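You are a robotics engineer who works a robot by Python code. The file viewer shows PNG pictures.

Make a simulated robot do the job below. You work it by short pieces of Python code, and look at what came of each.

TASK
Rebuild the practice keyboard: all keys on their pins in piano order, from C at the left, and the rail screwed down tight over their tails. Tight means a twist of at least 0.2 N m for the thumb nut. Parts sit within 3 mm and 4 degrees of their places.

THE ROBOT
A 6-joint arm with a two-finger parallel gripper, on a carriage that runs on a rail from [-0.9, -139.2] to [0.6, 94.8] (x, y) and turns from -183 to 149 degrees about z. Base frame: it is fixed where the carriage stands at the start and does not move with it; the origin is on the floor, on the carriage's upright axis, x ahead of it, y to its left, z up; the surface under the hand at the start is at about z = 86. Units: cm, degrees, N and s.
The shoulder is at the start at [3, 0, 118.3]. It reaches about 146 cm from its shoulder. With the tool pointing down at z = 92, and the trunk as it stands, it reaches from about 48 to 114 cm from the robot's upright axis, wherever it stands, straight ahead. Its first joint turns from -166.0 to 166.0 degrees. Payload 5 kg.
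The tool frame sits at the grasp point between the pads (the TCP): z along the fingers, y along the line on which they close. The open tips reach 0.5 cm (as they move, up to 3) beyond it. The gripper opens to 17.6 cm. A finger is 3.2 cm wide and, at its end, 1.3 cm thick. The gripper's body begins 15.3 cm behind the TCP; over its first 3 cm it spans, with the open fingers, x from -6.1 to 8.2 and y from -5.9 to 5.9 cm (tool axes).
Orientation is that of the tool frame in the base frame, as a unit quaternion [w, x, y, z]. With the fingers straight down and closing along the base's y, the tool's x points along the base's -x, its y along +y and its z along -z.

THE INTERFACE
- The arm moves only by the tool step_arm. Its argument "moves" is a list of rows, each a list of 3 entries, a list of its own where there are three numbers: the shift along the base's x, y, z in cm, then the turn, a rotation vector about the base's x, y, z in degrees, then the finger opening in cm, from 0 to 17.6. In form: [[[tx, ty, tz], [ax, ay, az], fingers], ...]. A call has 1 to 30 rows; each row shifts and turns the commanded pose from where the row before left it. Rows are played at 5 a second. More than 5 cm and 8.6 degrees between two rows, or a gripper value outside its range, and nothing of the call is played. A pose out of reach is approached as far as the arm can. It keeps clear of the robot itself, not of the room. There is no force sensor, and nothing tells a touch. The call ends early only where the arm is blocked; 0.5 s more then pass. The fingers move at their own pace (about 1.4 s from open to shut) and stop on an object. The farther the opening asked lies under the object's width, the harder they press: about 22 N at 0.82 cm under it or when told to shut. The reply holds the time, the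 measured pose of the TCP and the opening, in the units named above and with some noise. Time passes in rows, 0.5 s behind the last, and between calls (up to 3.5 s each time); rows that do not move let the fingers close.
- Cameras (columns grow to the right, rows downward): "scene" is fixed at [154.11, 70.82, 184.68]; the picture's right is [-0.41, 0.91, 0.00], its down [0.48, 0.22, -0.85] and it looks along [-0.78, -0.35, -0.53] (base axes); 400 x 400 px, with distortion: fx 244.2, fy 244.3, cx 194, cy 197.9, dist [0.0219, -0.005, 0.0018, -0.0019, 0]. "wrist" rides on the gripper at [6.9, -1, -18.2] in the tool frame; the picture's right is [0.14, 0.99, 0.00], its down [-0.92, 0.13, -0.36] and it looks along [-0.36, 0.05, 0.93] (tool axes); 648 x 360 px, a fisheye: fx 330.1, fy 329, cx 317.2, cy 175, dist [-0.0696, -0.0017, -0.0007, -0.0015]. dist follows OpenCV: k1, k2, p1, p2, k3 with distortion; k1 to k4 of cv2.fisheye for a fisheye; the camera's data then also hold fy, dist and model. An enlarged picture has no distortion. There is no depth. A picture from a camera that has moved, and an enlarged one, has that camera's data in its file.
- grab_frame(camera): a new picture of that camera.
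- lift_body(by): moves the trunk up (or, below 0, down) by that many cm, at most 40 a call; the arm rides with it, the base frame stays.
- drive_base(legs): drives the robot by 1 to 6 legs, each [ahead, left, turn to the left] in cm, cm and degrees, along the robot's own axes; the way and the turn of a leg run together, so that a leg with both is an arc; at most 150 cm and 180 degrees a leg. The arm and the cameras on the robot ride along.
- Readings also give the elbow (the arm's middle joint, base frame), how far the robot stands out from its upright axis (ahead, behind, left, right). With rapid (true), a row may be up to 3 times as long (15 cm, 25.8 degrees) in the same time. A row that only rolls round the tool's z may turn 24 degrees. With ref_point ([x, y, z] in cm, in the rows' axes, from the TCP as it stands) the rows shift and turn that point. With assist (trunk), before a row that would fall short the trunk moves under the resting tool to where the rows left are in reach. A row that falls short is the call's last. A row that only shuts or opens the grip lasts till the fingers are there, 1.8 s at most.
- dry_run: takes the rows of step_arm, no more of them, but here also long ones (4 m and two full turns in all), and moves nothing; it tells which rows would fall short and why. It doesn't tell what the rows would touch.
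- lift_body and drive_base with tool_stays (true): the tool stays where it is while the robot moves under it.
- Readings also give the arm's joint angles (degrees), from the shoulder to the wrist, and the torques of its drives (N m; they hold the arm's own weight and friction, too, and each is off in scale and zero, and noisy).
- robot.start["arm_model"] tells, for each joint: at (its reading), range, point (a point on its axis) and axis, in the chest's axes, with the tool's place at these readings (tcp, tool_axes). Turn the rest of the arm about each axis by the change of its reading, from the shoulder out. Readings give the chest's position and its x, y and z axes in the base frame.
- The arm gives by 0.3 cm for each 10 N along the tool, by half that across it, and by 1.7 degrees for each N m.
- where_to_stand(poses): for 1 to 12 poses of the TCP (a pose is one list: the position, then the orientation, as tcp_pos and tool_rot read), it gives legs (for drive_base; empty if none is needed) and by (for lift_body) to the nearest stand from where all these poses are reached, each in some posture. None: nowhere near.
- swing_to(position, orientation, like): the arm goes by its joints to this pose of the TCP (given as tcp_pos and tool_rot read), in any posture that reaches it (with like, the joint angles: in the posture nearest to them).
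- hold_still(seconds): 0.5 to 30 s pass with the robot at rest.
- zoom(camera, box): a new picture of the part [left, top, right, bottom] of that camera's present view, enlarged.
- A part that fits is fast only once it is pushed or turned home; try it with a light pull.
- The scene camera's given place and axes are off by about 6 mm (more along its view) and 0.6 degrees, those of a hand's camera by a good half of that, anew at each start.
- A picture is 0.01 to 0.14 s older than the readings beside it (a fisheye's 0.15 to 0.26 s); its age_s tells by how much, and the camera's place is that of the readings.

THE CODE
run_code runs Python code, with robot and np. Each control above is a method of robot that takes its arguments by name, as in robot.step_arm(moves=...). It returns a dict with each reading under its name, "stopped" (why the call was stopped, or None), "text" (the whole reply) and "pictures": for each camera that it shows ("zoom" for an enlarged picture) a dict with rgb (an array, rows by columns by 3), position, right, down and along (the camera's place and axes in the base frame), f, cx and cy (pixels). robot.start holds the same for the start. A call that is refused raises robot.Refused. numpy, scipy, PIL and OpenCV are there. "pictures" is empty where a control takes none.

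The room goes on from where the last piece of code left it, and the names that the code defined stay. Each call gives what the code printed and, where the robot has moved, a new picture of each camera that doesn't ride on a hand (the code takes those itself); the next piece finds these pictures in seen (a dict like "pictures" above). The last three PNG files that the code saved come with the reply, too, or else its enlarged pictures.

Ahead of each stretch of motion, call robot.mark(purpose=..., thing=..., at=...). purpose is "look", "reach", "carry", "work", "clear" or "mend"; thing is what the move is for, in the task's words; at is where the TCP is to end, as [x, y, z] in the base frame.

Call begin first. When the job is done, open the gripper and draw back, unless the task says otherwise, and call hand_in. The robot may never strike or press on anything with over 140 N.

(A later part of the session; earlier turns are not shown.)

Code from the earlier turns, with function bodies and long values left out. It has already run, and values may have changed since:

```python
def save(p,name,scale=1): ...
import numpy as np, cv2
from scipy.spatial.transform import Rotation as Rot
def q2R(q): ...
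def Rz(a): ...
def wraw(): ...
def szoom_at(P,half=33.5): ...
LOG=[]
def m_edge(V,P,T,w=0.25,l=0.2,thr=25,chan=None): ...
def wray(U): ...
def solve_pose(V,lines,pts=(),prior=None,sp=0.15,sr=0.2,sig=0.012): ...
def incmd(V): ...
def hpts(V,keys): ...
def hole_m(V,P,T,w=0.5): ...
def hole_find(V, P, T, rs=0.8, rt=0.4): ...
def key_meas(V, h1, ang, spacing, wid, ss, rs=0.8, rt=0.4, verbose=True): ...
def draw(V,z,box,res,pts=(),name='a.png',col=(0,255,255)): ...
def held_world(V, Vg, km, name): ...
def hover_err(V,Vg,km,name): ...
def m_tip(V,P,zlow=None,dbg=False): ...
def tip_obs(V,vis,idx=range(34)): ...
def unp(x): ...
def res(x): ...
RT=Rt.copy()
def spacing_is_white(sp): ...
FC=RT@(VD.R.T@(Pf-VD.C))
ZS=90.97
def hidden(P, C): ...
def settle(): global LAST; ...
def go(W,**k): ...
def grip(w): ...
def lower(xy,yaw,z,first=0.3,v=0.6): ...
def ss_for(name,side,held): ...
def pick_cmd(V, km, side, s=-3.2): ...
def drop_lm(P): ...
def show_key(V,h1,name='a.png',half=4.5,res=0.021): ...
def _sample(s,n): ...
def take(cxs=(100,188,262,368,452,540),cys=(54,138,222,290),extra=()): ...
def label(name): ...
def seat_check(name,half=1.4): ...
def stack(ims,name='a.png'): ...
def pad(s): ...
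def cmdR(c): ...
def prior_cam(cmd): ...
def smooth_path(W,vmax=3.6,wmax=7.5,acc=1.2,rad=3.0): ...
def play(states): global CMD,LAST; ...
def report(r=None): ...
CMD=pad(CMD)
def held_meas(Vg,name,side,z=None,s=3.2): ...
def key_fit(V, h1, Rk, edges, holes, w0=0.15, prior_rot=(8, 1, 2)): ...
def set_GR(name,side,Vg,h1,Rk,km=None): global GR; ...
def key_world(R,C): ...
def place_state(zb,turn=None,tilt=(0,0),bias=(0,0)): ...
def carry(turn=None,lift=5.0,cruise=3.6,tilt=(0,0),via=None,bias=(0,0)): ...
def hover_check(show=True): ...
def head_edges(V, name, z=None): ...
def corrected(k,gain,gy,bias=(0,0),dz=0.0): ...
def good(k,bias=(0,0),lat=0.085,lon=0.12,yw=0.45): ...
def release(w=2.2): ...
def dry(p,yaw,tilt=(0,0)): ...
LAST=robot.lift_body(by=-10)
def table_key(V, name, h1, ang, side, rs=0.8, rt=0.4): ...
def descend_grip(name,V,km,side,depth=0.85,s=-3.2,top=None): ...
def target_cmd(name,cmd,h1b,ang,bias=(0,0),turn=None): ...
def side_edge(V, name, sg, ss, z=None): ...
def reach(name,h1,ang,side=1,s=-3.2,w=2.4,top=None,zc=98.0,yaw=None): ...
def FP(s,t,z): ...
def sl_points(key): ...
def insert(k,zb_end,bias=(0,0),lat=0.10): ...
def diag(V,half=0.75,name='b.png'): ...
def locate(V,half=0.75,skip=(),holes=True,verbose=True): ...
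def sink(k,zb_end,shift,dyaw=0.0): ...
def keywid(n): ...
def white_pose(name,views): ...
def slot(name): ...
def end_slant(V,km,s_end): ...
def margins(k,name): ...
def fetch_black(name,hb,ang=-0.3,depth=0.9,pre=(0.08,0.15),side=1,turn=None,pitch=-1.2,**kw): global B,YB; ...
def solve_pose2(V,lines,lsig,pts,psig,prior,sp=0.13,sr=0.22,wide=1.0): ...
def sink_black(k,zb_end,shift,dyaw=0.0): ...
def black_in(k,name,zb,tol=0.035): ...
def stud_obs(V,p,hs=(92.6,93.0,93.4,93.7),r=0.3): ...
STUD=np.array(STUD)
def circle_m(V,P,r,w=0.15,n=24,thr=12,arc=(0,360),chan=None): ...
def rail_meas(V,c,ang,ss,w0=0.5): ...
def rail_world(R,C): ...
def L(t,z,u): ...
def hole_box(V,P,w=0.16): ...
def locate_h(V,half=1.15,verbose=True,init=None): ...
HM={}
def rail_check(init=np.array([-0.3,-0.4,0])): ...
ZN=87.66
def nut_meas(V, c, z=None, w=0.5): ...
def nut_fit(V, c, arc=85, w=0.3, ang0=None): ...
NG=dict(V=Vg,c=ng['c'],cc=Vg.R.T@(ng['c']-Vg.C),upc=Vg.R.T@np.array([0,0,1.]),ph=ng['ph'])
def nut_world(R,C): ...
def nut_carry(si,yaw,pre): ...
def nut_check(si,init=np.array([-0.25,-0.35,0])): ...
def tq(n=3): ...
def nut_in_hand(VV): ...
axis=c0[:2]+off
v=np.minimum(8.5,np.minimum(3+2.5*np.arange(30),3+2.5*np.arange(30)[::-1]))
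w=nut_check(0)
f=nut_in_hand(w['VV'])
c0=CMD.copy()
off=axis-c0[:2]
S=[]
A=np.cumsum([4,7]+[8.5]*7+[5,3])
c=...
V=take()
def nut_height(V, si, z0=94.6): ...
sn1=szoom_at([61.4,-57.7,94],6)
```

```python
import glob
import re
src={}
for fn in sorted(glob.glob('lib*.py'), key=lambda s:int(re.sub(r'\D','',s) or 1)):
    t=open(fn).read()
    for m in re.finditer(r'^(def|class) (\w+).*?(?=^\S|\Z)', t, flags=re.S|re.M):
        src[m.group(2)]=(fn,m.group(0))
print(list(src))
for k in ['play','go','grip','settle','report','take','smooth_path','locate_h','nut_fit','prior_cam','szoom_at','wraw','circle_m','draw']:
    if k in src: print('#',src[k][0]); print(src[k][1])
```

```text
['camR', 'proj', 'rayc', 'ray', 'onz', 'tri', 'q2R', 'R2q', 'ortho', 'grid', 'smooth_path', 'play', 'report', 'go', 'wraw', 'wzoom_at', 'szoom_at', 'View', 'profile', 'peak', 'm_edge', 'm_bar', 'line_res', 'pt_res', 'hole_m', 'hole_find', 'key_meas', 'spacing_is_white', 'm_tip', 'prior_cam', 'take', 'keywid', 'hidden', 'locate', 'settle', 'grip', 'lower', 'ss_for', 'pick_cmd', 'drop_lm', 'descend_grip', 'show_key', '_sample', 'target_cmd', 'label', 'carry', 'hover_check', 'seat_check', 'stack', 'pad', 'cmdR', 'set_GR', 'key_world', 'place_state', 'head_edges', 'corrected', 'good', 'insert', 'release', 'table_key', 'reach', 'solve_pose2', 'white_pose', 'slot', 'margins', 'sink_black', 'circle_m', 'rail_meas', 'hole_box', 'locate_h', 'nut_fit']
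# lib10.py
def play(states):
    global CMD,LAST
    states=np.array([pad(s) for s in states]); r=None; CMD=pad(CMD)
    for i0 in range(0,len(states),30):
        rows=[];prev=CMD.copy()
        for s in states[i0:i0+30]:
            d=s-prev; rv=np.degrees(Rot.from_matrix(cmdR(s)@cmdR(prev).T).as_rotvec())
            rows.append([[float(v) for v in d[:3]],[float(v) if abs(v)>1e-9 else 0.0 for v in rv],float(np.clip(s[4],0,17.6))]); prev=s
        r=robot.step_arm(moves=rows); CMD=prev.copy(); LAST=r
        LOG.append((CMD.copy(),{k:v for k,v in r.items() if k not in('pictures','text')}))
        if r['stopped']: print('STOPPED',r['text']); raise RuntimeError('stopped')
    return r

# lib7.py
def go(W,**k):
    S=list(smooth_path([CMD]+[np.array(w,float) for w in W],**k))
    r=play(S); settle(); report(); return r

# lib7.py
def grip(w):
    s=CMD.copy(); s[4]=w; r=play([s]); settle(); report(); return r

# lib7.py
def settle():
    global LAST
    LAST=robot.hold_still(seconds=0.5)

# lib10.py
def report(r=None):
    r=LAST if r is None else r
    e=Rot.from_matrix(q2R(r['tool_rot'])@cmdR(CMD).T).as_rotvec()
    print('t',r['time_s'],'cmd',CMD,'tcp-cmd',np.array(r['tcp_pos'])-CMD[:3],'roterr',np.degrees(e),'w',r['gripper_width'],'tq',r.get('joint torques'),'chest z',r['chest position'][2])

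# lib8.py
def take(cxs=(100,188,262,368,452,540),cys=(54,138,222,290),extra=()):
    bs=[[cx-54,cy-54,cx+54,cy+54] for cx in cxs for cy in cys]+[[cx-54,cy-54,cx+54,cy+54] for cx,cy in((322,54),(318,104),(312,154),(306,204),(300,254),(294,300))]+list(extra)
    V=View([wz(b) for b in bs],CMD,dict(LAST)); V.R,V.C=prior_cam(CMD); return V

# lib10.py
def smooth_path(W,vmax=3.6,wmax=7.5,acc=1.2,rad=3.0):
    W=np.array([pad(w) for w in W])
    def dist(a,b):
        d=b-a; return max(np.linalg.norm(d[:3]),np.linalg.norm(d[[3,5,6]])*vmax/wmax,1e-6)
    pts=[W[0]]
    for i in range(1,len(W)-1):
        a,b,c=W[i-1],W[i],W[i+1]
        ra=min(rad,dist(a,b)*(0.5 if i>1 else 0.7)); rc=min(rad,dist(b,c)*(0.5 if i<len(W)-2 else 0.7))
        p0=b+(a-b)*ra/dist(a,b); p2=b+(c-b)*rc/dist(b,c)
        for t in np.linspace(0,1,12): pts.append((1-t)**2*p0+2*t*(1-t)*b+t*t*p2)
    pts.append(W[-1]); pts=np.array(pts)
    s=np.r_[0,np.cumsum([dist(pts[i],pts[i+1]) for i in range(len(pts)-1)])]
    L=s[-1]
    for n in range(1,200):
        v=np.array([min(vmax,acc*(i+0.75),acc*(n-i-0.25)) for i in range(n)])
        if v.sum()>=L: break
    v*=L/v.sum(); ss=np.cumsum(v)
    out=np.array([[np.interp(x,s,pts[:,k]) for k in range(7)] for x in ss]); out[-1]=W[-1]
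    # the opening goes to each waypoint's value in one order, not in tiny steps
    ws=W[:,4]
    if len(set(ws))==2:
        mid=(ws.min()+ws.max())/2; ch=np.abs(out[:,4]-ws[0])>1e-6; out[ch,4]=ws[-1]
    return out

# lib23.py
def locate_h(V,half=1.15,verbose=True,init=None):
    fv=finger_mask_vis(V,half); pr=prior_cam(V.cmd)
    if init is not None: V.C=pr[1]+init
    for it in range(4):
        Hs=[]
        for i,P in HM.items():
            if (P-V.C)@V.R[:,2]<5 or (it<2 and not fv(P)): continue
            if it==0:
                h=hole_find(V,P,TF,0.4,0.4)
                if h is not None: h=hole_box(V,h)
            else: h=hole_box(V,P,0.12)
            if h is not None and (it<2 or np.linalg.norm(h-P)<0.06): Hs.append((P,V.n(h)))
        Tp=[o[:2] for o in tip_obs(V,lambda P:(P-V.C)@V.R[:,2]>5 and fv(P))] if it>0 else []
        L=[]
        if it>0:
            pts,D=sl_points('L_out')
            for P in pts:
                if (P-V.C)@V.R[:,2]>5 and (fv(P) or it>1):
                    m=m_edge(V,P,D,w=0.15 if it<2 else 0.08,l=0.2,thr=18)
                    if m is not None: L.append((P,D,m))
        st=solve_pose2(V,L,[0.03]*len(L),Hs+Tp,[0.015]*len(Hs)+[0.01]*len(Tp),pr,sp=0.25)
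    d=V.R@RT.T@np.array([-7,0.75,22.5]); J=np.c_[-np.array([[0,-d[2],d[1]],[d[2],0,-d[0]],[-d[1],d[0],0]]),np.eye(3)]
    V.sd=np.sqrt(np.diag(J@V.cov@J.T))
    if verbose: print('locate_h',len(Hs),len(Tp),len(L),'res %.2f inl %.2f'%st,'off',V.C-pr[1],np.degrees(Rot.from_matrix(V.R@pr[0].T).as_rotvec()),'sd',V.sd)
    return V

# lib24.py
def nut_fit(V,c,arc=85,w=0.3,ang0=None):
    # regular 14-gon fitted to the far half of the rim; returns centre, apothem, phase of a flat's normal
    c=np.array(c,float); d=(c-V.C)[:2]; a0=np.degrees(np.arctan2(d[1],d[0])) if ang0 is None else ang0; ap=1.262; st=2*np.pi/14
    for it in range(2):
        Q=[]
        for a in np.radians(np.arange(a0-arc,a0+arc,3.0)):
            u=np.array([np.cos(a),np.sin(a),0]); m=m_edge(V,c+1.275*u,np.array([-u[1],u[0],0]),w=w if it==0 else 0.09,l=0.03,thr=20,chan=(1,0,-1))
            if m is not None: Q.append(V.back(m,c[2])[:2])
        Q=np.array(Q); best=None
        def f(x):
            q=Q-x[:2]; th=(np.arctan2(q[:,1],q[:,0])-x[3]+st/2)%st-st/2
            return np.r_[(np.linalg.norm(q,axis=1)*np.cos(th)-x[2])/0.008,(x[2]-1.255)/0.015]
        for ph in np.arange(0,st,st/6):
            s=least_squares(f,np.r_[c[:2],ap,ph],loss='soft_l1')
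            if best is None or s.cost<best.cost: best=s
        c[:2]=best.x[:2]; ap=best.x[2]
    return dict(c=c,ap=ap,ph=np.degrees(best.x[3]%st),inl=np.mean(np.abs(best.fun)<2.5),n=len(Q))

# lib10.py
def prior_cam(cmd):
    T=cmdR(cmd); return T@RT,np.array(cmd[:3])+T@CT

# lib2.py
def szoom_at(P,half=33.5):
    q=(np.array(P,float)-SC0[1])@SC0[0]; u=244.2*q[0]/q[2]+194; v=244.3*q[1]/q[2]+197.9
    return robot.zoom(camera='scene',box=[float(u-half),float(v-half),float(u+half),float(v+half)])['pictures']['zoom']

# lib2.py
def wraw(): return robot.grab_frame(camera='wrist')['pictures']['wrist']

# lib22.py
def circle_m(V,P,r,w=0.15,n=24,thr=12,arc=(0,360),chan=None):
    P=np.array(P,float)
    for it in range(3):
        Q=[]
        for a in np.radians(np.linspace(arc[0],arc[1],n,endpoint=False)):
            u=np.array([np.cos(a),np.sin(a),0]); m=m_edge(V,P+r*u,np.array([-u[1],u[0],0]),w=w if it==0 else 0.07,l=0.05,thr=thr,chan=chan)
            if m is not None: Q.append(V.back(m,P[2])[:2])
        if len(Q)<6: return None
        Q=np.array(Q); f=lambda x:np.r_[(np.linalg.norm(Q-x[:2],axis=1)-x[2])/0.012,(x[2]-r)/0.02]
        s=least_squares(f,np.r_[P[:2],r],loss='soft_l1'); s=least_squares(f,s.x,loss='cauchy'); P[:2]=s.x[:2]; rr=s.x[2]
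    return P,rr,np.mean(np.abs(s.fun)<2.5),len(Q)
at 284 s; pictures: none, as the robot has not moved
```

```python
for k in ['wz','draw','save']:
    print(k, k in globals())
w=wraw()
from PIL import Image
Image.fromarray(w['rgb']).save('w.png')
p=szoom_at([61.4,-57.7,94],20)
Image.fromarray(p['rgb']).save('s.png')
print(LAST['text'])
for c,l in LOG[-8:]:
    print(np.round(c,2), l['joint angles'] if 'joint angles' in l else list(l))
```

```text
wz True
draw True
save True
time_s: 284.4
tcp_pos: [61.43, -57.78, 97.45]
tool_rot: [0.002, 0.982, -0.189, -0.002]
gripper_width: 3.46
joint angles: [44.6, 37.5, 0.0, 91.8, -0.3, 50.8, 157.3]
joint torques: [-0.85, -58.86, -0.68, -17.66, -0.31, 0.02, 0.02]
elbow: [33.68, -30.35, 157.27]
trunk travel left (down, up): [-5.0, 30.0]
robot x, y, heading: [-0.13, 0.25, -0.1]
stands out: [70.3, 24.7, 117.9, 162.3]
chest position: [0.01, -0.01, 108.23]
chest axes: [[1.0, 0.0, 0.0], [0.0, 1.0, 0.0], [0.0, 0.0, 1.0]]
[ 73.9  -68.1   90.19  82.08   3.8    0.     0.  ] [44.1, 54.2, 0.0, 65.1, -0.2, 60.9, -126.1]
[ 73.9  -68.1   90.19  82.08   0.     0.     0.  ] [44.1, 54.2, 0.0, 65.2, -0.2, 60.9, -126.1]
[ 61.7  -57.48  98.78 114.     0.     0.     0.  ] [44.7, 36.8, 0.0, 91.3, -0.1, 52.1, -158.8]
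[ 61.76 -57.49  97.83 114.     0.     0.     0.  ] [44.7, 37.3, 0.0, 91.6, -0.1, 51.2, -158.8]
[ 61.78 -57.49  97.38 114.     0.     0.     0.  ] [44.7, 37.5, 0.0, 91.9, -0.1, 50.7, -158.8]
[  61.79  -57.28   97.25 -123.      0.      0.      0.  ] [44.6, 37.3, 0.0, 92.2, -0.2, 50.3, 78.6]
[  61.84  -57.42   97.21 -201.5     0.      0.      0.  ] [44.6, 37.5, 0.0, 91.9, -0.3, 50.7, 157.3]
[  61.84  -57.42   97.21 -201.5     3.5     0.      0.  ] [44.6, 37.5, 0.0, 91.8, -0.3, 50.8, 157.3]
at 284 s; pictures: w.png, s.png
```

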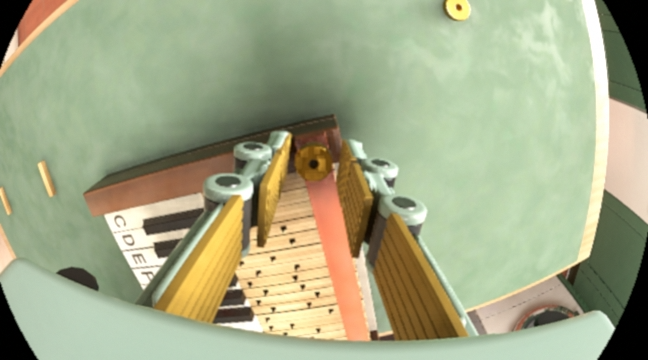

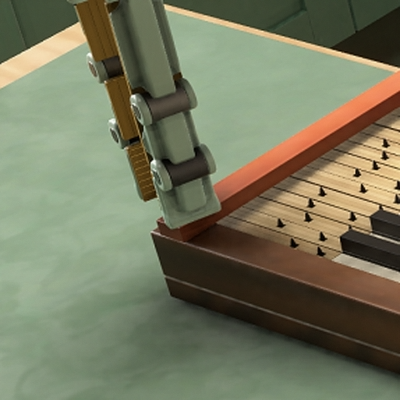

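```python
def roll_states(c0,c1,wmax=23.5):
    # shift in the two slow end rows, pure rolls between
    c0=np.array(c0,float); c1=np.array(c1,float); D=c1[3]-c0[3]; sg=np.sign(D); A=abs(D)
    head=[8.0,16.0]; tail=[16.0,8.0]
    if A<60:
        n=int(np.ceil(A/8.0)); return [c0+(c1-c0)*(i+1)/n for i in range(n)]
    mid=A-sum(head)-sum(tail); n=int(np.ceil(mid/wmax)); st=head+[mid/n]*n+tail
    S=[]; y=c0[3]; d=c1[:3]-c0[:3]
    for i,s in enumerate(st):
        y+=sg*s; c=c1.copy(); c[3]=y
        if i<len(st)-1: c[:3]=c0[:3]+d*np.array([1,1,0.5])
        S.append(c)
    return S
STEP=360/14
c1=CMD.copy(); c1[:2]=axis; c1[2]=97.0; c1[3]=-201.5+12*STEP
robot.mark(purpose='work',thing='thumb nut',at=[float(v) for v in c1[:3]])
S=roll_states(CMD,c1); print(np.round(S,2))
play(S); settle(); report()
V=take(); locate_h(V,1.75,init=np.array([-0.25,-0.35,0]))
print(nut_height(V,0))
nf=nut_fit(V,np.r_[STUD[0],94.62],arc=70); print(nf)
fc=V.C+V.R@RT.T@FC; print('finger centre',fc)
draw(V,94.62,(59,64,-60.2,-55.2),0.008,[np.r_[STUD[0],94.62]],'n.png')
```

```text
[[  61.73  -57.38   97.1  -193.5     3.5     0.      0.  ]
 [  61.73  -57.38   97.1  -177.5     3.5     0.      0.  ]
 [  61.73  -57.38   97.1  -155.79    3.5     0.      0.  ]
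 [  61.73  -57.38   97.1  -134.07    3.5     0.      0.  ]
 [  61.73  -57.38   97.1  -112.36    3.5     0.      0.  ]
 [  61.73  -57.38   97.1   -90.64    3.5     0.      0.  ]
 [  61.73  -57.38   97.1   -68.93    3.5     0.      0.  ]
 [  61.73  -57.38   97.1   -47.21    3.5     0.      0.  ]
 [  61.73  -57.38   97.1   -25.5     3.5     0.      0.  ]
 [  61.73  -57.38   97.1    -3.79    3.5     0.      0.  ]
 [  61.73  -57.38   97.1    17.93    3.5     0.      0.  ]
 [  61.73  -57.38   97.1    39.64    3.5     0.      0.  ]
 [  61.73  -57.38   97.1    61.36    3.5     0.      0.  ]
 [  61.73  -57.38   97.1    83.07    3.5     0.      0.  ]
 [  61.73  -57.38   97.1    99.07    3.5     0.      0.  ]
 [  61.73  -57.38   97.    107.07    3.5     0.      0.  ]]
t 289.1 cmd [ 61.727 -57.379  97.    107.071   3.5     0.      0.   ] tcp-cmd [-0.247 -0.541  0.18 ] roterr [ 0.136  0.184 -0.399] w 3.46 tq [0.06, -58.61, -2.35, -16.54, -0.19, 0.18, 0.07] chest z 108.23
locate_h 19 3 14 res 0.60 inl 0.98 off [-0.15  -0.376  0.01 ] [ 0.204  0.446 -0.081] sd [0.007 0.015 0.025]
(np.float64(94.7520603332866), np.float64(0.03447294606284465), np.float64(0.36802940528480776), np.float64(0.8529411764705882))
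{'c': array([ 61.453, -57.644,  94.62 ]), 'ap': np.float64(1.2742405208879584), 'ph': np.float64(16.177131427851233), 'inl': np.float64(1.0), 'n': 47}
finger centre [ 61.435 -57.685  94.601]
at 289 s; pictures: scene, n.png
```

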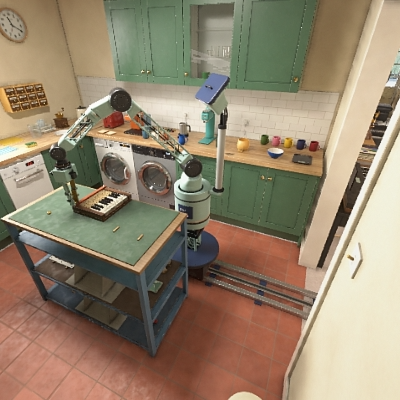

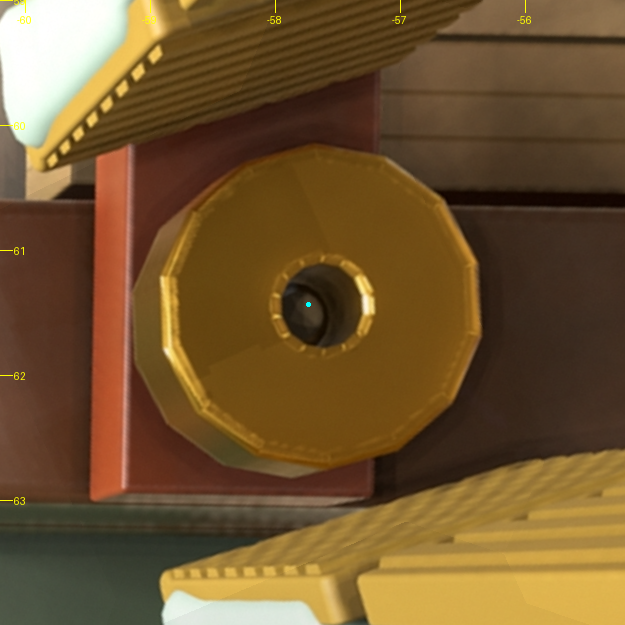

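```python
grip(0)
Vg=take(cxs=(262,368)); 
def held_nut(V,z):
    fc=V.C+V.R@RT.T@FC; fc[2]=z
    return nut_fit(V,fc,arc=55)
def rel_phase(V,z):
    n=held_nut(V,z); return (n['ph']-(V.cmd[3]+90)+STEP/2)%STEP-STEP/2, n
print('phase in hand',rel_phase(Vg,94.7))
c1=CMD.copy(); c1[3]=-201.5; c1[2]-=0.1
play(roll_states(CMD,c1)); settle(); report()
V2=take(); print('phase in hand',rel_phase(V2,94.6)); print(tq(2))
locate_h(V2,1.35,init=np.array([-0.25,-0.33,0])); print(nut_height(V2,0))
draw(V2,94.62,(59,64,-60.2,-55.2),0.008,[np.r_[STUD[0],94.62]],'n.png')
```

```text
t 290.1 cmd [ 61.727 -57.379  97.    107.071   0.      0.      0.   ] tcp-cmd [-0.217 -0.531  0.17 ] roterr [ 0.136  0.184 -0.238] w 2.57 tq [0.51, -59.66, -0.44, -18.4, -0.53, 0.13, 0.0] chest z 108.23
phase in hand (np.float64(-0.21042183908513223), {'c': array([ 61.734, -57.404,  94.7  ]), 'ap': np.float64(1.2642528970407074), 'ph': np.float64(16.861006732343423), 'inl': np.float64(1.0), 'n': 37})
t 294.8 cmd [  61.727  -57.379   96.9   -201.5      0.       0.       0.   ] tcp-cmd [-0.377 -0.341  0.18 ] roterr [ 0.155  0.204 -0.288] w 2.57 tq [1.09, -58.23, -3.57, -16.64, -0.52, -0.05, 0.3] chest z 108.24
phase in hand (np.float64(-0.3951156362818047), {'c': array([ 61.746, -57.397,  94.6  ]), 'ap': np.float64(1.261183072530315), 'ph': np.float64(16.67631293514676), 'inl': np.float64(1.0), 'n': 37})
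[ -1.495 -58.51   -0.83  -17.355  -0.35   -0.045   0.005]
locate_h 19 0 16 res 0.36 inl 1.00 off [-0.102 -0.293  0.066] [-0.126  0.509 -0.164] sd [0.014 0.015 0.038]
(np.float64(94.71036842218965), np.float64(0.02985230041407678), np.float64(0.335243018357627), np.float64(1.0))
at 296 s; pictures: scene, n.png
```

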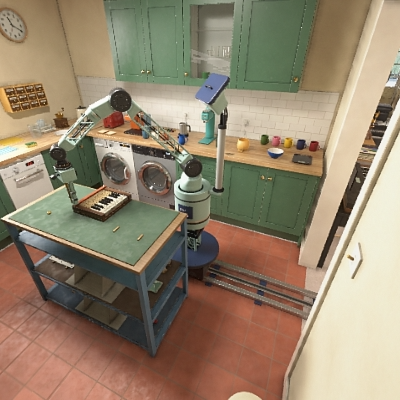

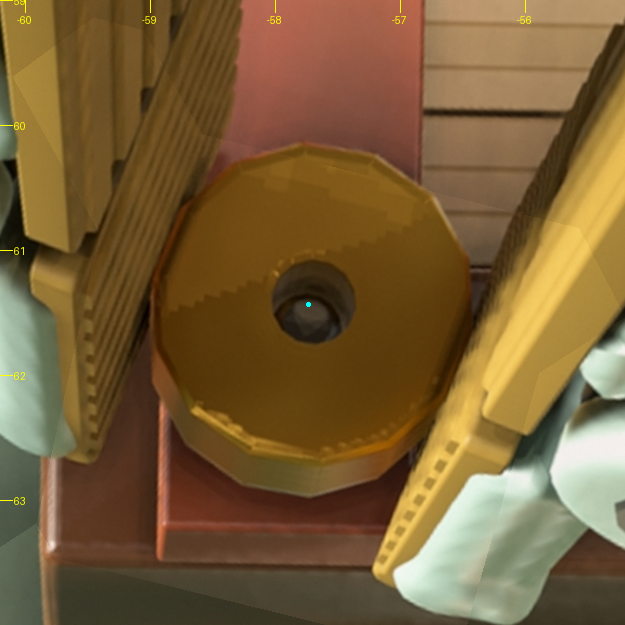

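```python
print(src['View'][1])
ims=[]
for VV_,nm in ((V,'a.png'),(V2,'b.png')):
    draw(VV_,94.2,(60.7,62.2,-58.5,-57.0),0.003,[np.r_[STUD[0],94.2]],nm); ims.append(np.array(Image.open(nm)))
im=np.hstack(ims).astype(float); im=np.clip((im/255)**0.6*255*1.2,0,255).astype(np.uint8)
import os; os.remove('a.png'); os.remove('b.png')
Image.fromarray(im).save('c.png')
```

```text
(V, z, box, res, pts=(), name='a.png', col=(0, 255, 255))
at 296 s; pictures: c.png
```

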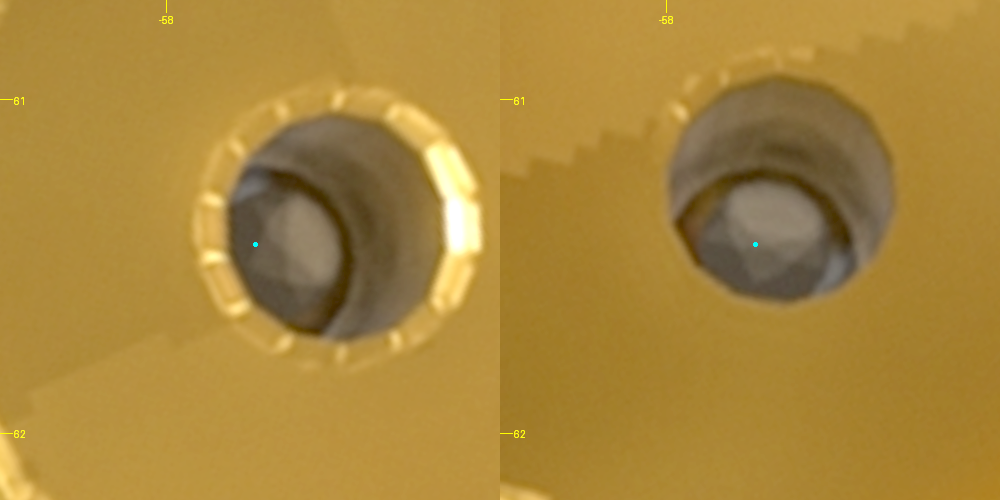

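```python
def rewind(yaw,dz=0.0,xy=None):
    o=CMD.copy(); o[4]=3.5
    c1=o.copy(); c1[3]=yaw; c1[2]+=dz
    if xy is not None: c1[:2]=xy
    play([o]+roll_states(o,c1)); settle(); report()
def nut_look(si,z,name='n.png',half=1.75,init=np.array([-0.15,-0.37,0])):
    V=take(); locate_h(V,half,init=init)
    h=nut_height(V,si,z); nf=nut_fit(V,np.r_[STUD[si],z],arc=70)
    d=nf['c']-V.C; t=((STUD[si]-V.C[:2])@d[:2])/(d[:2]@d[:2]); Q=V.C+t*d
    print('bore height',None if h is None else np.round(h,3),'rim height %.3f side %.3f'%(Q[2],np.linalg.norm(Q[:2]-STUD[si])),'phase rel %.1f'%((nf['ph']-(V.cmd[3]+90)+STEP/2)%STEP-STEP/2),'ap %.3f'%nf['ap'])
    x,y=STUD[si]; draw(V,z,(x-2.5,x+2.5,y-2.5,y+2.5),0.008,[np.r_[STUD[si],z]],name)
    return V,nf
rewind(-201.5+12*STEP)
V3,nf3=nut_look(0,94.62)
```

```text
t 301.0 cmd [ 61.727 -57.379  96.9   107.071   3.5     0.      0.   ] tcp-cmd [-0.387 -0.381  0.19 ] roterr [ 0.     0.    -0.238] w 3.48 tq [-0.91, -58.83, -2.93, -17.39, -0.45, -0.15, 0.24] chest z 108.23
locate_h 18 3 13 res 0.64 inl 1.00 off [-0.181 -0.348  0.048] [0.049 0.209 0.063] sd [0.007 0.015 0.026]
bore height [94.649  0.024  0.368  0.784] rim height 94.716 side 0.050 phase rel -0.1 ap 1.271
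at 301 s; pictures: scene, n.png
```

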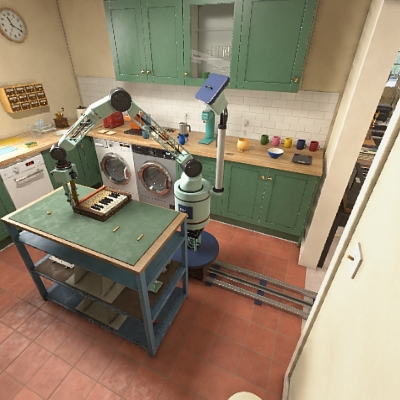

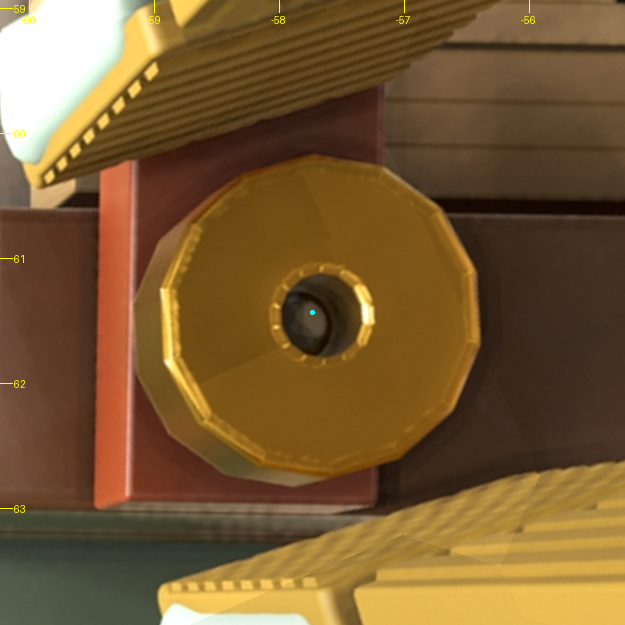

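```python
def lag():
    return np.degrees(Rot.from_matrix(q2R(LAST['tool_rot'])@cmdR(CMD).T).as_rotvec())[2]
def turn(d,dz=0.0,z=94.55,look=True):
    c1=CMD.copy(); c1[3]+=d; c1[2]+=dz
    play(roll_states(CMD,c1)); settle(); report()
    if look:
        V=take(cxs=(262,368)); ph,n=rel_phase(V,z); print('  phase in hand %.2f ap %.3f inl %.2f  lag %.2f'%(ph,n['ap'],n['inl'],lag())); return ph,V
grip(0)
Vg=take(cxs=(262,368)); ph0=rel_phase(Vg,94.62)[0]; print('phase',ph0)
ph,Vt=turn(-6*STEP,-0.05)
if abs(ph-ph0)<1.5 and lag()<0.3:
    ph,Vt=turn(-6*STEP,-0.05)
    V4,nf4=nut_look(0,94.55,half=1.35,init=np.array([-0.1,-0.3,0.05]))
```

```text
t 302.1 cmd [ 61.727 -57.379  96.9   107.071   0.      0.      0.   ] tcp-cmd [-0.367 -0.381  0.19 ] roterr [ 0.     0.    -0.238] w 2.56 tq [0.87, -59.21, -0.78, -18.58, -0.44, 0.0, 0.29] chest z 108.23
phase 0.020524199439602597
t 304.9 cmd [ 61.727 -57.379  96.85  -47.214   0.      0.      0.   ] tcp-cmd [-0.397 -0.331  0.2  ] roterr [ 0.151  0.059 -0.583] w 2.56 tq [1.77, -57.56, -1.69, -18.41, -0.38, -1.05, 0.3] chest z 108.23
  phase in hand 0.66 ap 1.221 inl 0.79  lag -0.58
t 307.7 cmd [  61.727  -57.379   96.8   -201.5      0.       0.       0.   ] tcp-cmd [-0.287 -0.481  0.21 ] roterr [ 0.     0.    -0.288] w 2.56 tq [-1.7, -59.46, -2.26, -17.4, -0.26, 0.0, 0.11] chest z 108.23
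  phase in hand -0.75 ap 1.257 inl 1.00  lag -0.29
locate_h 19 0 14 res 0.24 inl 1.00 off [-0.195 -0.294  0.107] [-0.157  0.133 -0.222] sd [0.014 0.015 0.037]
bore height [94.603  0.041  0.335  0.973] rim height 94.536 side 0.039 phase rel -1.2 ap 1.267
at 308 s; pictures: scene, n.png
```

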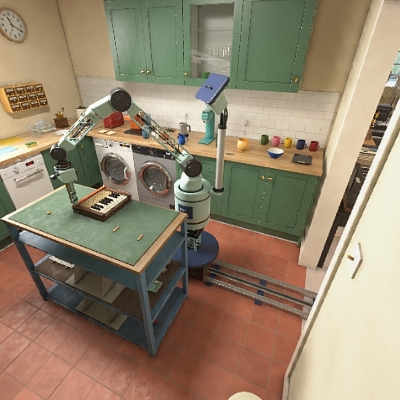

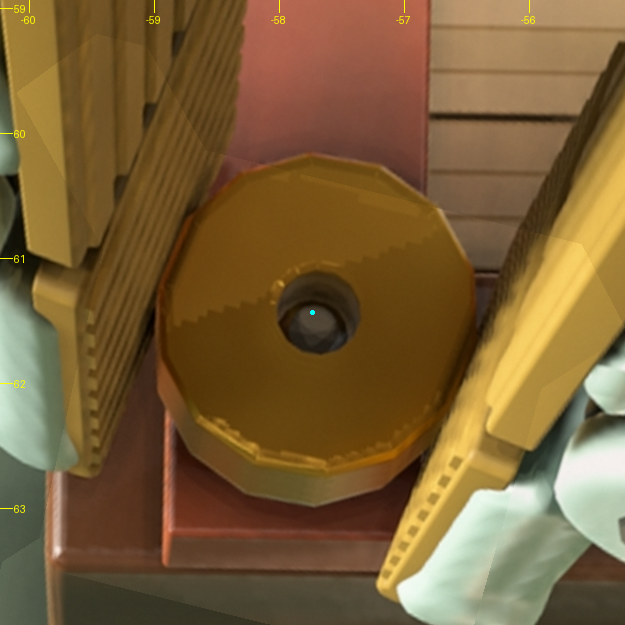

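```python
rewind(-201.5+12*STEP)
V5,nf5=nut_look(0,94.55)
grip(0)
Vg=take(cxs=(262,368)); ph0=rel_phase(Vg,94.55)[0]; print('phase',ph0)
def wrapd(a): return (a+STEP/2)%STEP-STEP/2
for d in (-115.7,-64.3,-64.3,-64.27):
    ph,Vt=turn(d,-0.1*abs(d)/308.6,z=94.5)
    if abs(wrapd(ph-ph0))>2.0 or lag()>0.25 or LAST['gripper_width']>2.61: print('resists'); break
```

```text
t 312.8 cmd [ 61.727 -57.379  96.8   107.071   3.5     0.      0.   ] tcp-cmd [-0.287 -0.491  0.19 ] roterr [ 0.136  0.184 -0.399] w 3.46 tq [0.81, -59.79, -0.93, -17.26, -0.1, 0.07, -0.01] chest z 108.23
locate_h 19 3 13 res 0.56 inl 0.98 off [-0.105 -0.372  0.025] [ 0.19   0.424 -0.14 ] sd [0.007 0.015 0.025]
bore height [94.588  0.032  0.367  0.857] rim height 94.660 side 0.051 phase rel -0.6 ap 1.270
t 314.0 cmd [ 61.727 -57.379  96.8   107.071   0.      0.      0.   ] tcp-cmd [-0.297 -0.491  0.19 ] roterr [ 0.204  0.277 -0.399] w 2.62 tq [0.51, -59.19, -1.47, -16.2, -0.06, -0.11, -0.13] chest z 108.23
phase 0.004098187172967727
t 316.4 cmd [ 61.727 -57.379  96.763  -8.629   0.      0.      0.   ] tcp-cmd [-0.327 -0.471  0.197] roterr [ 0.097 -0.237 -0.432] w 2.62 tq [-2.7, -57.08, -0.18, -19.99, 0.78, -0.41, 0.27] chest z 108.23
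  phase in hand -0.07 ap 1.257 inl 1.00  lag -0.43
resists
at 316 s; pictures: scene, n.png
```

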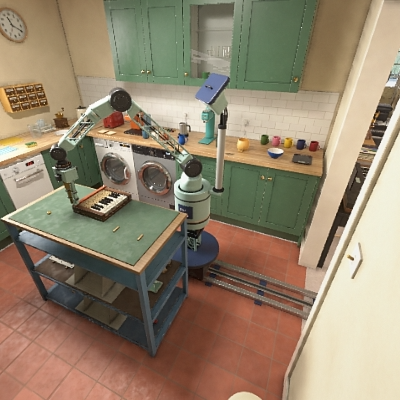

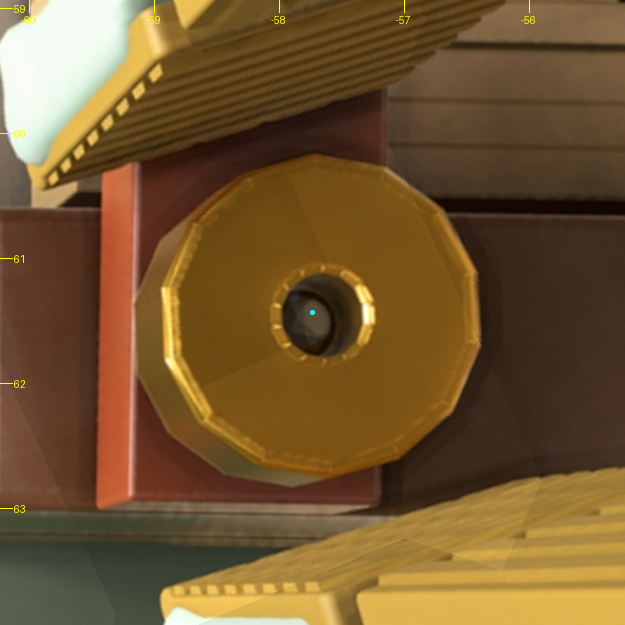

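```python
for d in (-90.0,-201.5-CMD[3]+90.0):
    ph,Vt=turn(d,-0.09*abs(d)/308.6,z=94.5)
    if abs(wrapd(ph-ph0))>2.0 or lag()>0.25: print('resists'); break
V6,nf6=nut_look(0,94.5,half=1.35,init=np.array([-0.1,-0.3,0.05]))
```

```text
t 318.6 cmd [ 61.727 -57.379  96.736 -98.629   0.      0.      0.   ] tcp-cmd [-0.177 -0.401  0.294] roterr [-0.186 -0.311 -0.132] w 2.62 tq [1.43, -57.52, -1.43, -18.13, -0.49, 0.07, 0.08] chest z 108.23
  phase in hand 1.15 ap 1.283 inl 0.92  lag -0.13
t 320.9 cmd [  61.727  -57.379   96.706 -201.5      0.       0.       0.   ] tcp-cmd [-0.137 -0.421  0.294] roterr [-0.182  0.268 -0.288] w 2.62 tq [-0.3, -57.72, -0.42, -16.0, -0.31, 0.02, 0.02] chest z 108.23
  phase in hand -0.42 ap 1.254 inl 1.00  lag -0.29
locate_h 0 0 12 res 0.75 inl 1.00 off [-0.121  0.002  0.013] [0.017 0.038 0.082] sd [0.064 0.266 0.243]
bore height [94.375  0.17   0.354  0.647] rim height 94.231 side 0.365 phase rel -0.3 ap 1.267
at 321 s; pictures: scene, n.png
```

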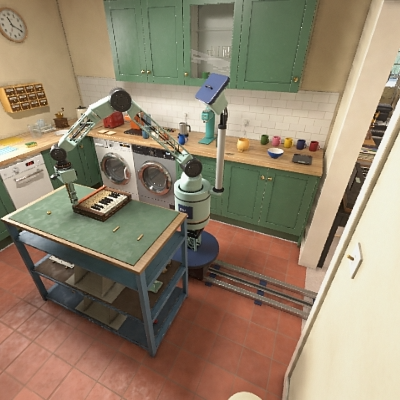

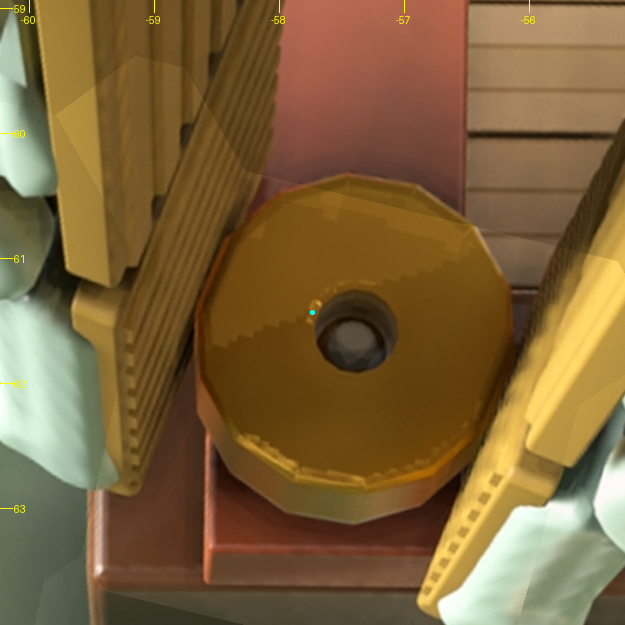

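```python
for init in ([-0.2,-0.3,0.1],[-0.25,-0.35,0.0],[-0.15,-0.35,0.1]):
    V6.R,V6.C=prior_cam(V6.cmd)
    locate_h(V6,1.35,init=np.array(init)); print(nut_height(V6,0,94.5))
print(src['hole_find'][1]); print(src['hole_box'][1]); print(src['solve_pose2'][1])
```

```text
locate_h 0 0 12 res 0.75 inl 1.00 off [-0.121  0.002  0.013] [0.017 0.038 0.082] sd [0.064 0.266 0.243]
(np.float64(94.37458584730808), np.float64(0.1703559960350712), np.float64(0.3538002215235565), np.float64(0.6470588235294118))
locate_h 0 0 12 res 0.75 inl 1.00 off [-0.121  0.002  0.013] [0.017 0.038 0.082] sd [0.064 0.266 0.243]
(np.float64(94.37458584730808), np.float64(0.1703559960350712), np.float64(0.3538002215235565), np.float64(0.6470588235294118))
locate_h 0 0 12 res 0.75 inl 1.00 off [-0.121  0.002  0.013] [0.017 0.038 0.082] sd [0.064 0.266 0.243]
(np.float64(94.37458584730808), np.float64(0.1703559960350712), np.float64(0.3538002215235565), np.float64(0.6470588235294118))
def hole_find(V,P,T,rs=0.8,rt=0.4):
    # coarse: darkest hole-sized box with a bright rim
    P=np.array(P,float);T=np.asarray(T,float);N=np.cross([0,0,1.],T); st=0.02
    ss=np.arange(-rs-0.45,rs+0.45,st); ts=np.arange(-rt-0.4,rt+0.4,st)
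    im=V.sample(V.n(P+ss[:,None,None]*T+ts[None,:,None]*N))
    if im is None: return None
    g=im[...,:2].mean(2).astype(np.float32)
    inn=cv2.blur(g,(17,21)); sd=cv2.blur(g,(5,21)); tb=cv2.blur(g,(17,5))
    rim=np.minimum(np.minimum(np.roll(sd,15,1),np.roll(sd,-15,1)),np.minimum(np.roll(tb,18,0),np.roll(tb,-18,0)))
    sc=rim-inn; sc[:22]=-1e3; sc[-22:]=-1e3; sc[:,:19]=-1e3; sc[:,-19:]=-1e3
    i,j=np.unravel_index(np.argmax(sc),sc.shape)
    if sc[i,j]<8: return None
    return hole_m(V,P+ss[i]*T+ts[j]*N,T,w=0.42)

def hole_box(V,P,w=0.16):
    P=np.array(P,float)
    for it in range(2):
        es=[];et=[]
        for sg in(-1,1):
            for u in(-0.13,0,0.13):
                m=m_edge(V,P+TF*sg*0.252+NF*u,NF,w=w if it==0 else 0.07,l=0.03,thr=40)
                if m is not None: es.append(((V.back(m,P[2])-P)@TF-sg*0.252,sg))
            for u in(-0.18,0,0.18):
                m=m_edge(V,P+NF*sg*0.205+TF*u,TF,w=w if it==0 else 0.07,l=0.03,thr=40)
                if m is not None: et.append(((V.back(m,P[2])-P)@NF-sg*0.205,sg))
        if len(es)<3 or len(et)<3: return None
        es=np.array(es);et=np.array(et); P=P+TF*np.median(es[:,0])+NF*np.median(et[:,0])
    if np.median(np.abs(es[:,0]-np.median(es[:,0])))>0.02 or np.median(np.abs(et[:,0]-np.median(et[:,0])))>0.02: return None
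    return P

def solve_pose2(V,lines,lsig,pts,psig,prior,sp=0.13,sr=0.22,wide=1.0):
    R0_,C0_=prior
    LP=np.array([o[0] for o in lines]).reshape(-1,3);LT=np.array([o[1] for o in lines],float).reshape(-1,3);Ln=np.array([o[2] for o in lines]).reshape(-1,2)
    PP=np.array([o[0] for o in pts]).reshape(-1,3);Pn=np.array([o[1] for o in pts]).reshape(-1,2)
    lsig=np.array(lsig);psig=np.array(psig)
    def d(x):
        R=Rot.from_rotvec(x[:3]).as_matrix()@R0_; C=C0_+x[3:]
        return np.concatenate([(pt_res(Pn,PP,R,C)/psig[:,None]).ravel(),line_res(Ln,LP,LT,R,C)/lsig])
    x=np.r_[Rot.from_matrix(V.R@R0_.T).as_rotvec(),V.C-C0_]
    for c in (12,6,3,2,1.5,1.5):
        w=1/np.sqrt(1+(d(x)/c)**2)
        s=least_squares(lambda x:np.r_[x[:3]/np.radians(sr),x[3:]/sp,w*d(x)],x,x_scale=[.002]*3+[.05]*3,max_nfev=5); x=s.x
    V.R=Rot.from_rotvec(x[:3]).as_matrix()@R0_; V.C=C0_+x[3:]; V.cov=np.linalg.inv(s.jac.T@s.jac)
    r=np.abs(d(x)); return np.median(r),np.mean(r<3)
at 321 s; pictures: none, as the robot has not moved
```

```python
def locate_r(V,Vref):
    # start from the offset of a well-localised view taken at the same yaw
    pr=prior_cam(V.cmd); p0=prior_cam(Vref.cmd)
    V.R=Vref.R@p0[0].T@pr[0]; V.C=pr[1]+(Vref.C-p0[1]); pr2=(V.R.copy(),V.C.copy())
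    for it in range(3):
        Hs=[]
        for i,P in HM.items():
            if (P-V.C)@V.R[:,2]<5: continue
            h=hole_box(V,P,0.16 if it==0 else 0.12)
            if h is not None and (it<1 or np.linalg.norm(h-P)<0.06): Hs.append((P,V.n(h)))
        L=[]; pts,D=sl_points('L_out')
        for P in pts:
            if (P-V.C)@V.R[:,2]>5:
                m=m_edge(V,P,D,w=0.15 if it<2 else 0.08,l=0.2,thr=18)
                if m is not None: L.append((P,D,m))
        st=solve_pose2(V,L,[0.03]*len(L),Hs,[0.015]*len(Hs),pr2,sp=0.25)
    print('locate_r',len(Hs),len(L),'res %.2f inl %.2f'%st,'off',V.C-pr[1],np.degrees(Rot.from_matrix(V.R@pr[0].T).as_rotvec()))
locate_r(V6,V4); print(nut_height(V6,0,94.5))
draw(V6,list(HM.values())[0][2],(45,64,-60,-45),0.022,list(HM.values()),'n.png')
```

```text
locate_r 18 15 res 0.30 inl 1.00 off [-0.109 -0.242  0.117] [-0.331  0.372 -0.218]
(np.float64(94.51579256428172), np.float64(0.02524281604077408), np.float64(0.33459420691842795), np.float64(0.972972972972973))
at 321 s; pictures: n.png
```

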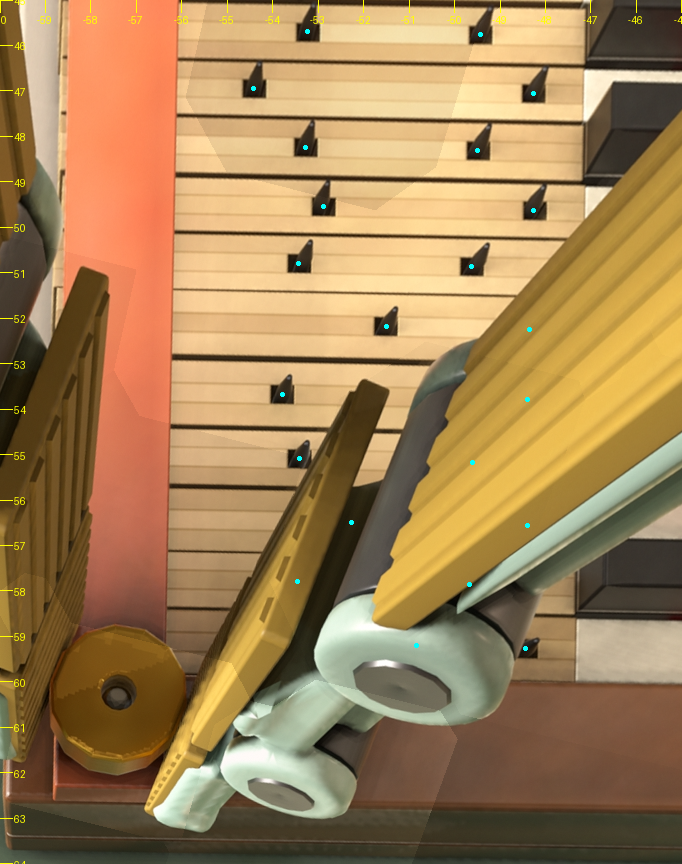

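```python
rewind(-201.5+12*STEP)
V7,nf7=nut_look(0,94.5)
grip(0)
Vg=take(cxs=(262,368)); ph0=rel_phase(Vg,94.5)[0]; print('phase',ph0)
for d in (-90,-64.3,-90,-64.27):
    ph,Vt=turn(d,-0.07*abs(d)/308.6,z=94.45)
    if abs(wrapd(ph-ph0))>2.0 or lag()>0.25: print('resists'); break
```

```text
t 326.2 cmd [ 61.727 -57.379  96.706 107.071   3.5     0.      0.   ] tcp-cmd [-0.247 -0.561  0.154] roterr [ 0.204  0.276 -0.238] w 3.53 tq [1.53, -58.49, -1.16, -16.69, -0.22, -0.09, -0.17] chest z 108.23
locate_h 19 3 13 res 0.57 inl 0.98 off [-0.02  -0.376  0.049] [ 0.178  0.547 -0.011] sd [0.007 0.015 0.025]
bore height [94.621  0.044  0.332  0.946] rim height 94.562 side 0.050 phase rel -0.5 ap 1.268
t 327.2 cmd [ 61.727 -57.379  96.706 107.071   0.      0.      0.   ] tcp-cmd [-0.267 -0.571  0.154] roterr [ 0.204  0.276 -0.238] w 2.59 tq [-1.35, -57.35, 0.17, -17.81, 0.05, -0.21, 0.02] chest z 108.23
phase 0.17664854622976733
t 329.4 cmd [ 61.727 -57.379  96.686  17.071   0.      0.      0.   ] tcp-cmd [-0.297 -0.471  0.294] roterr [ 0.113  0.017 -0.05 ] w 2.59 tq [0.8, -58.42, -1.04, -17.37, -0.38, -0.15, 0.02] chest z 108.23
  phase in hand 0.36 ap 1.241 inl 1.00  lag -0.05
t 331.2 cmd [ 61.727 -57.379  96.671 -47.229   0.      0.      0.   ] tcp-cmd [-0.287 -0.431  0.289] roterr [ 0.     0.    -0.161] w 2.59 tq [1.68, -58.34, -0.74, -17.16, -0.36, 0.01, 0.07] chest z 108.23
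  phase in hand 1.01 ap 1.203 inl 0.84  lag -0.16
t 333.4 cmd [  61.727  -57.379   96.651 -137.229    0.       0.       0.   ] tcp-cmd [-0.217 -0.321  0.409] roterr [ 0.065  0.148 -0.211] w 2.56 tq [-0.81, -59.11, -2.51, -16.63, 0.06, -0.02, 0.46] chest z 108.23
  phase in hand 1.14 ap 1.244 inl 0.82  lag -0.21
t 335.3 cmd [  61.727  -57.379   96.636 -201.499    0.       0.       0.   ] tcp-cmd [-0.357 -0.411  0.224] roterr [-0.113  0.021 -0.402] w 2.59 tq [-0.2, -58.64, -2.82, -16.4, -0.12, -0.09, 0.14] chest z 108.23
  phase in hand -12.27 ap 1.257 inl 1.00  lag -0.40
resists
at 335 s; pictures: scene, n.png
```

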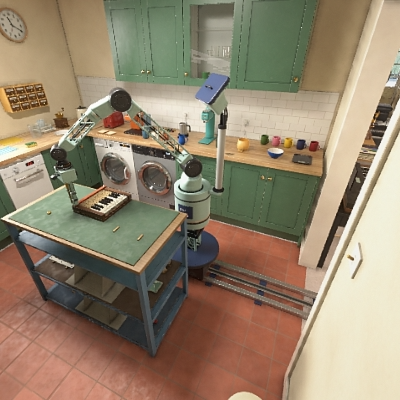

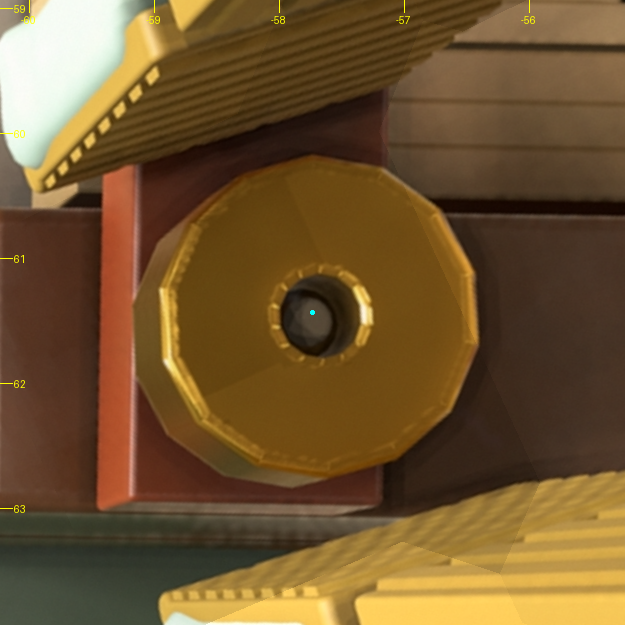

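```python
print(tq(4))
V8=take(); locate_r(V8,V6); print(nut_height(V8,0,94.45))
nf8=nut_fit(V8,np.r_[STUD[0],94.45],arc=70); print(nf8, 'before stroke',nf7['ph'])
draw(V8,94.45,(59,64,-60.2,-55.2),0.008,[np.r_[STUD[0],94.45]],'n.png')
print(robot.start.keys())
print(robot.start['arm_model'])
```

```text
[  0.255 -59.417  -2.058 -16.995  -0.372   0.05    0.   ]
locate_r 18 14 res 0.29 inl 1.00 off [-0.211 -0.212  0.095] [-0.341  0.236 -0.289]
(np.float64(94.44500759190227), np.float64(0.04153743136001234), np.float64(0.33432359730965083), np.float64(0.972972972972973))
{'c': array([ 61.469, -57.699,  94.45 ]), 'ap': np.float64(1.2656650432041257), 'ph': np.float64(4.567895144309544), 'inl': np.float64(1.0), 'n': 47} before stroke 16.58132728054086
dict_keys(['stopped', 'text', 'time_s', 'tcp_pos', 'tool_rot', 'gripper_width', 'joint angles', 'joint torques', 'elbow', 'trunk travel left (down, up)', 'robot x, y, heading', 'stands out', 'chest position', 'chest axes', 'pictures', 'arm_model'])
{'at': [60.22, 16.92, 0.0, 111.01, -0.01, 52.08, -60.22], 'range': [[-164.0, 164.0], [-84.0, 118.0], [0.0, 0.0], [2.0, 147.0], [-164.0, 164.0], [-115.0, 115.0], [-172.0, 172.0]], 'point': [[3.0, 0.0, -17.8], [3.0, 0.0, 0.0], [5.82, -4.92, 18.64], [14.53, -20.14, 60.84], [21.8, -32.85, 55.14], [34.33, -54.75, 35.48], [34.33, -54.75, 28.48]], 'axis': [[0.0, 0.0, -1.0], [0.868, 0.4966, 0.0], [0.0, 0.0, 0.0], [0.868, 0.4966, 0.0], [0.3918, -0.6847, -0.6146], [0.8679, 0.4967, -0.0001], [0.0, -0.0001, -1.0]], 'slides': [False, False, False, False, False, False, False], 'tcp': [34.33, -54.75, 2.18], 'tool_axes': [[-1.0, -0.0001, 0.0], [-0.0001, 1.0, -0.0001], [0.0, -0.0001, -1.0]]}
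at 337 s; pictures: scene, n.png
```

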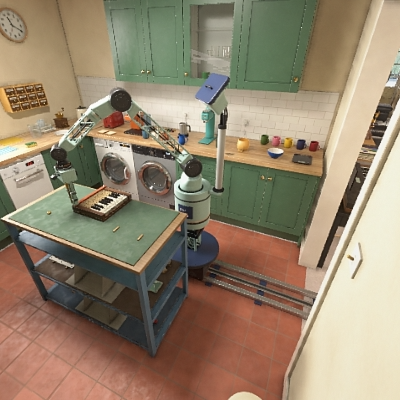

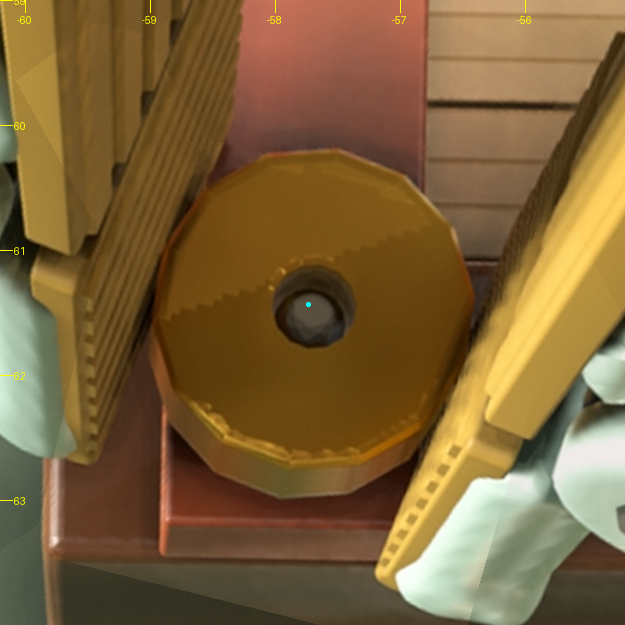

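```python
for c,l in LOG[-22:]:
    e=np.degrees(Rot.from_matrix(q2R(l['tool_rot'])@cmdR(c).T).as_rotvec())
    print(l['time_s'],np.round(c[2:5],2),'lag %.2f'%e[2],'j7',l['joint angles'][6],'j1',l['joint angles'][0],'sum %.2f'%(l['joint angles'][6]+l['joint angles'][0]+c[3]),'tq7',l['joint torques'][6],'w',l['gripper_width'])
```

```text
273.0 [ 97.38 114.     0.  ] lag 0.08 j7 -158.8 j1 44.7 sum -0.10 tq7 0.13 w 2.61
279.9 [  97.25 -123.      0.  ] lag -0.03 j7 78.6 j1 44.6 sum 0.20 tq7 -0.06 w 2.61
282.9 [  97.21 -201.5     0.  ] lag -0.29 j7 157.3 j1 44.6 sum 0.40 tq7 0.25 w 2.61
283.9 [  97.21 -201.5     3.5 ] lag -0.29 j7 157.3 j1 44.6 sum 0.40 tq7 0.15 w 3.46
288.6 [ 97.   107.07   3.5 ] lag 0.01 j7 -151.8 j1 44.7 sum -0.03 tq7 0.17 w 3.46
289.6 [ 97.   107.07   0.  ] lag -0.24 j7 -151.4 j1 44.7 sum 0.37 tq7 0.1 w 2.57
294.3 [  96.9 -201.5    0. ] lag -0.29 j7 157.5 j1 44.6 sum 0.60 tq7 0.02 w 2.57
300.5 [ 96.9  107.07   3.5 ] lag 0.17 j7 -151.8 j1 44.7 sum -0.03 tq7 0.05 w 3.48
301.6 [ 96.9  107.07   0.  ] lag -0.24 j7 -151.6 j1 44.7 sum 0.17 tq7 0.19 w 2.56
304.4 [ 96.85 -47.21   0.  ] lag -0.58 j7 2.9 j1 44.7 sum 0.39 tq7 -0.23 w 2.56
307.2 [  96.8 -201.5    0. ] lag -0.40 j7 157.2 j1 44.7 sum 0.40 tq7 -0.22 w 2.56
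312.3 [ 96.8  107.07   3.5 ] lag 0.01 j7 -151.7 j1 44.7 sum 0.07 tq7 0.29 w 3.46
313.5 [ 96.8  107.07   0.  ] lag -0.40 j7 -151.3 j1 44.7 sum 0.47 tq7 0.09 w 2.62
315.9 [96.76 -8.63  0.  ] lag -0.43 j7 -35.9 j1 44.8 sum 0.27 tq7 -0.14 w 2.62
318.0 [ 96.74 -98.63   0.  ] lag -0.29 j7 54.1 j1 44.7 sum 0.17 tq7 -0.08 w 2.62
320.3 [  96.71 -201.5     0.  ] lag -0.29 j7 157.6 j1 44.5 sum 0.60 tq7 -0.12 w 2.62
325.6 [ 96.71 107.07   3.5 ] lag 0.17 j7 -151.7 j1 44.6 sum -0.03 tq7 -0.11 w 3.53
326.7 [ 96.71 107.07   0.  ] lag -0.24 j7 -151.3 j1 44.6 sum 0.37 tq7 -0.07 w 2.59
328.8 [96.69 17.07  0.  ] lag -0.16 j7 -61.6 j1 44.7 sum 0.17 tq7 0.19 w 2.59
330.7 [ 96.67 -47.23   0.  ] lag -0.31 j7 2.8 j1 44.7 sum 0.27 tq7 -0.25 w 2.59
332.8 [  96.65 -137.23    0.  ] lag -0.06 j7 92.7 j1 44.6 sum 0.07 tq7 0.19 w 2.56
334.8 [  96.64 -201.5     0.  ] lag -0.18 j7 157.0 j1 44.7 sum 0.20 tq7 -0.06 w 2.59
at 337 s; pictures: none, as the robot has not moved
```

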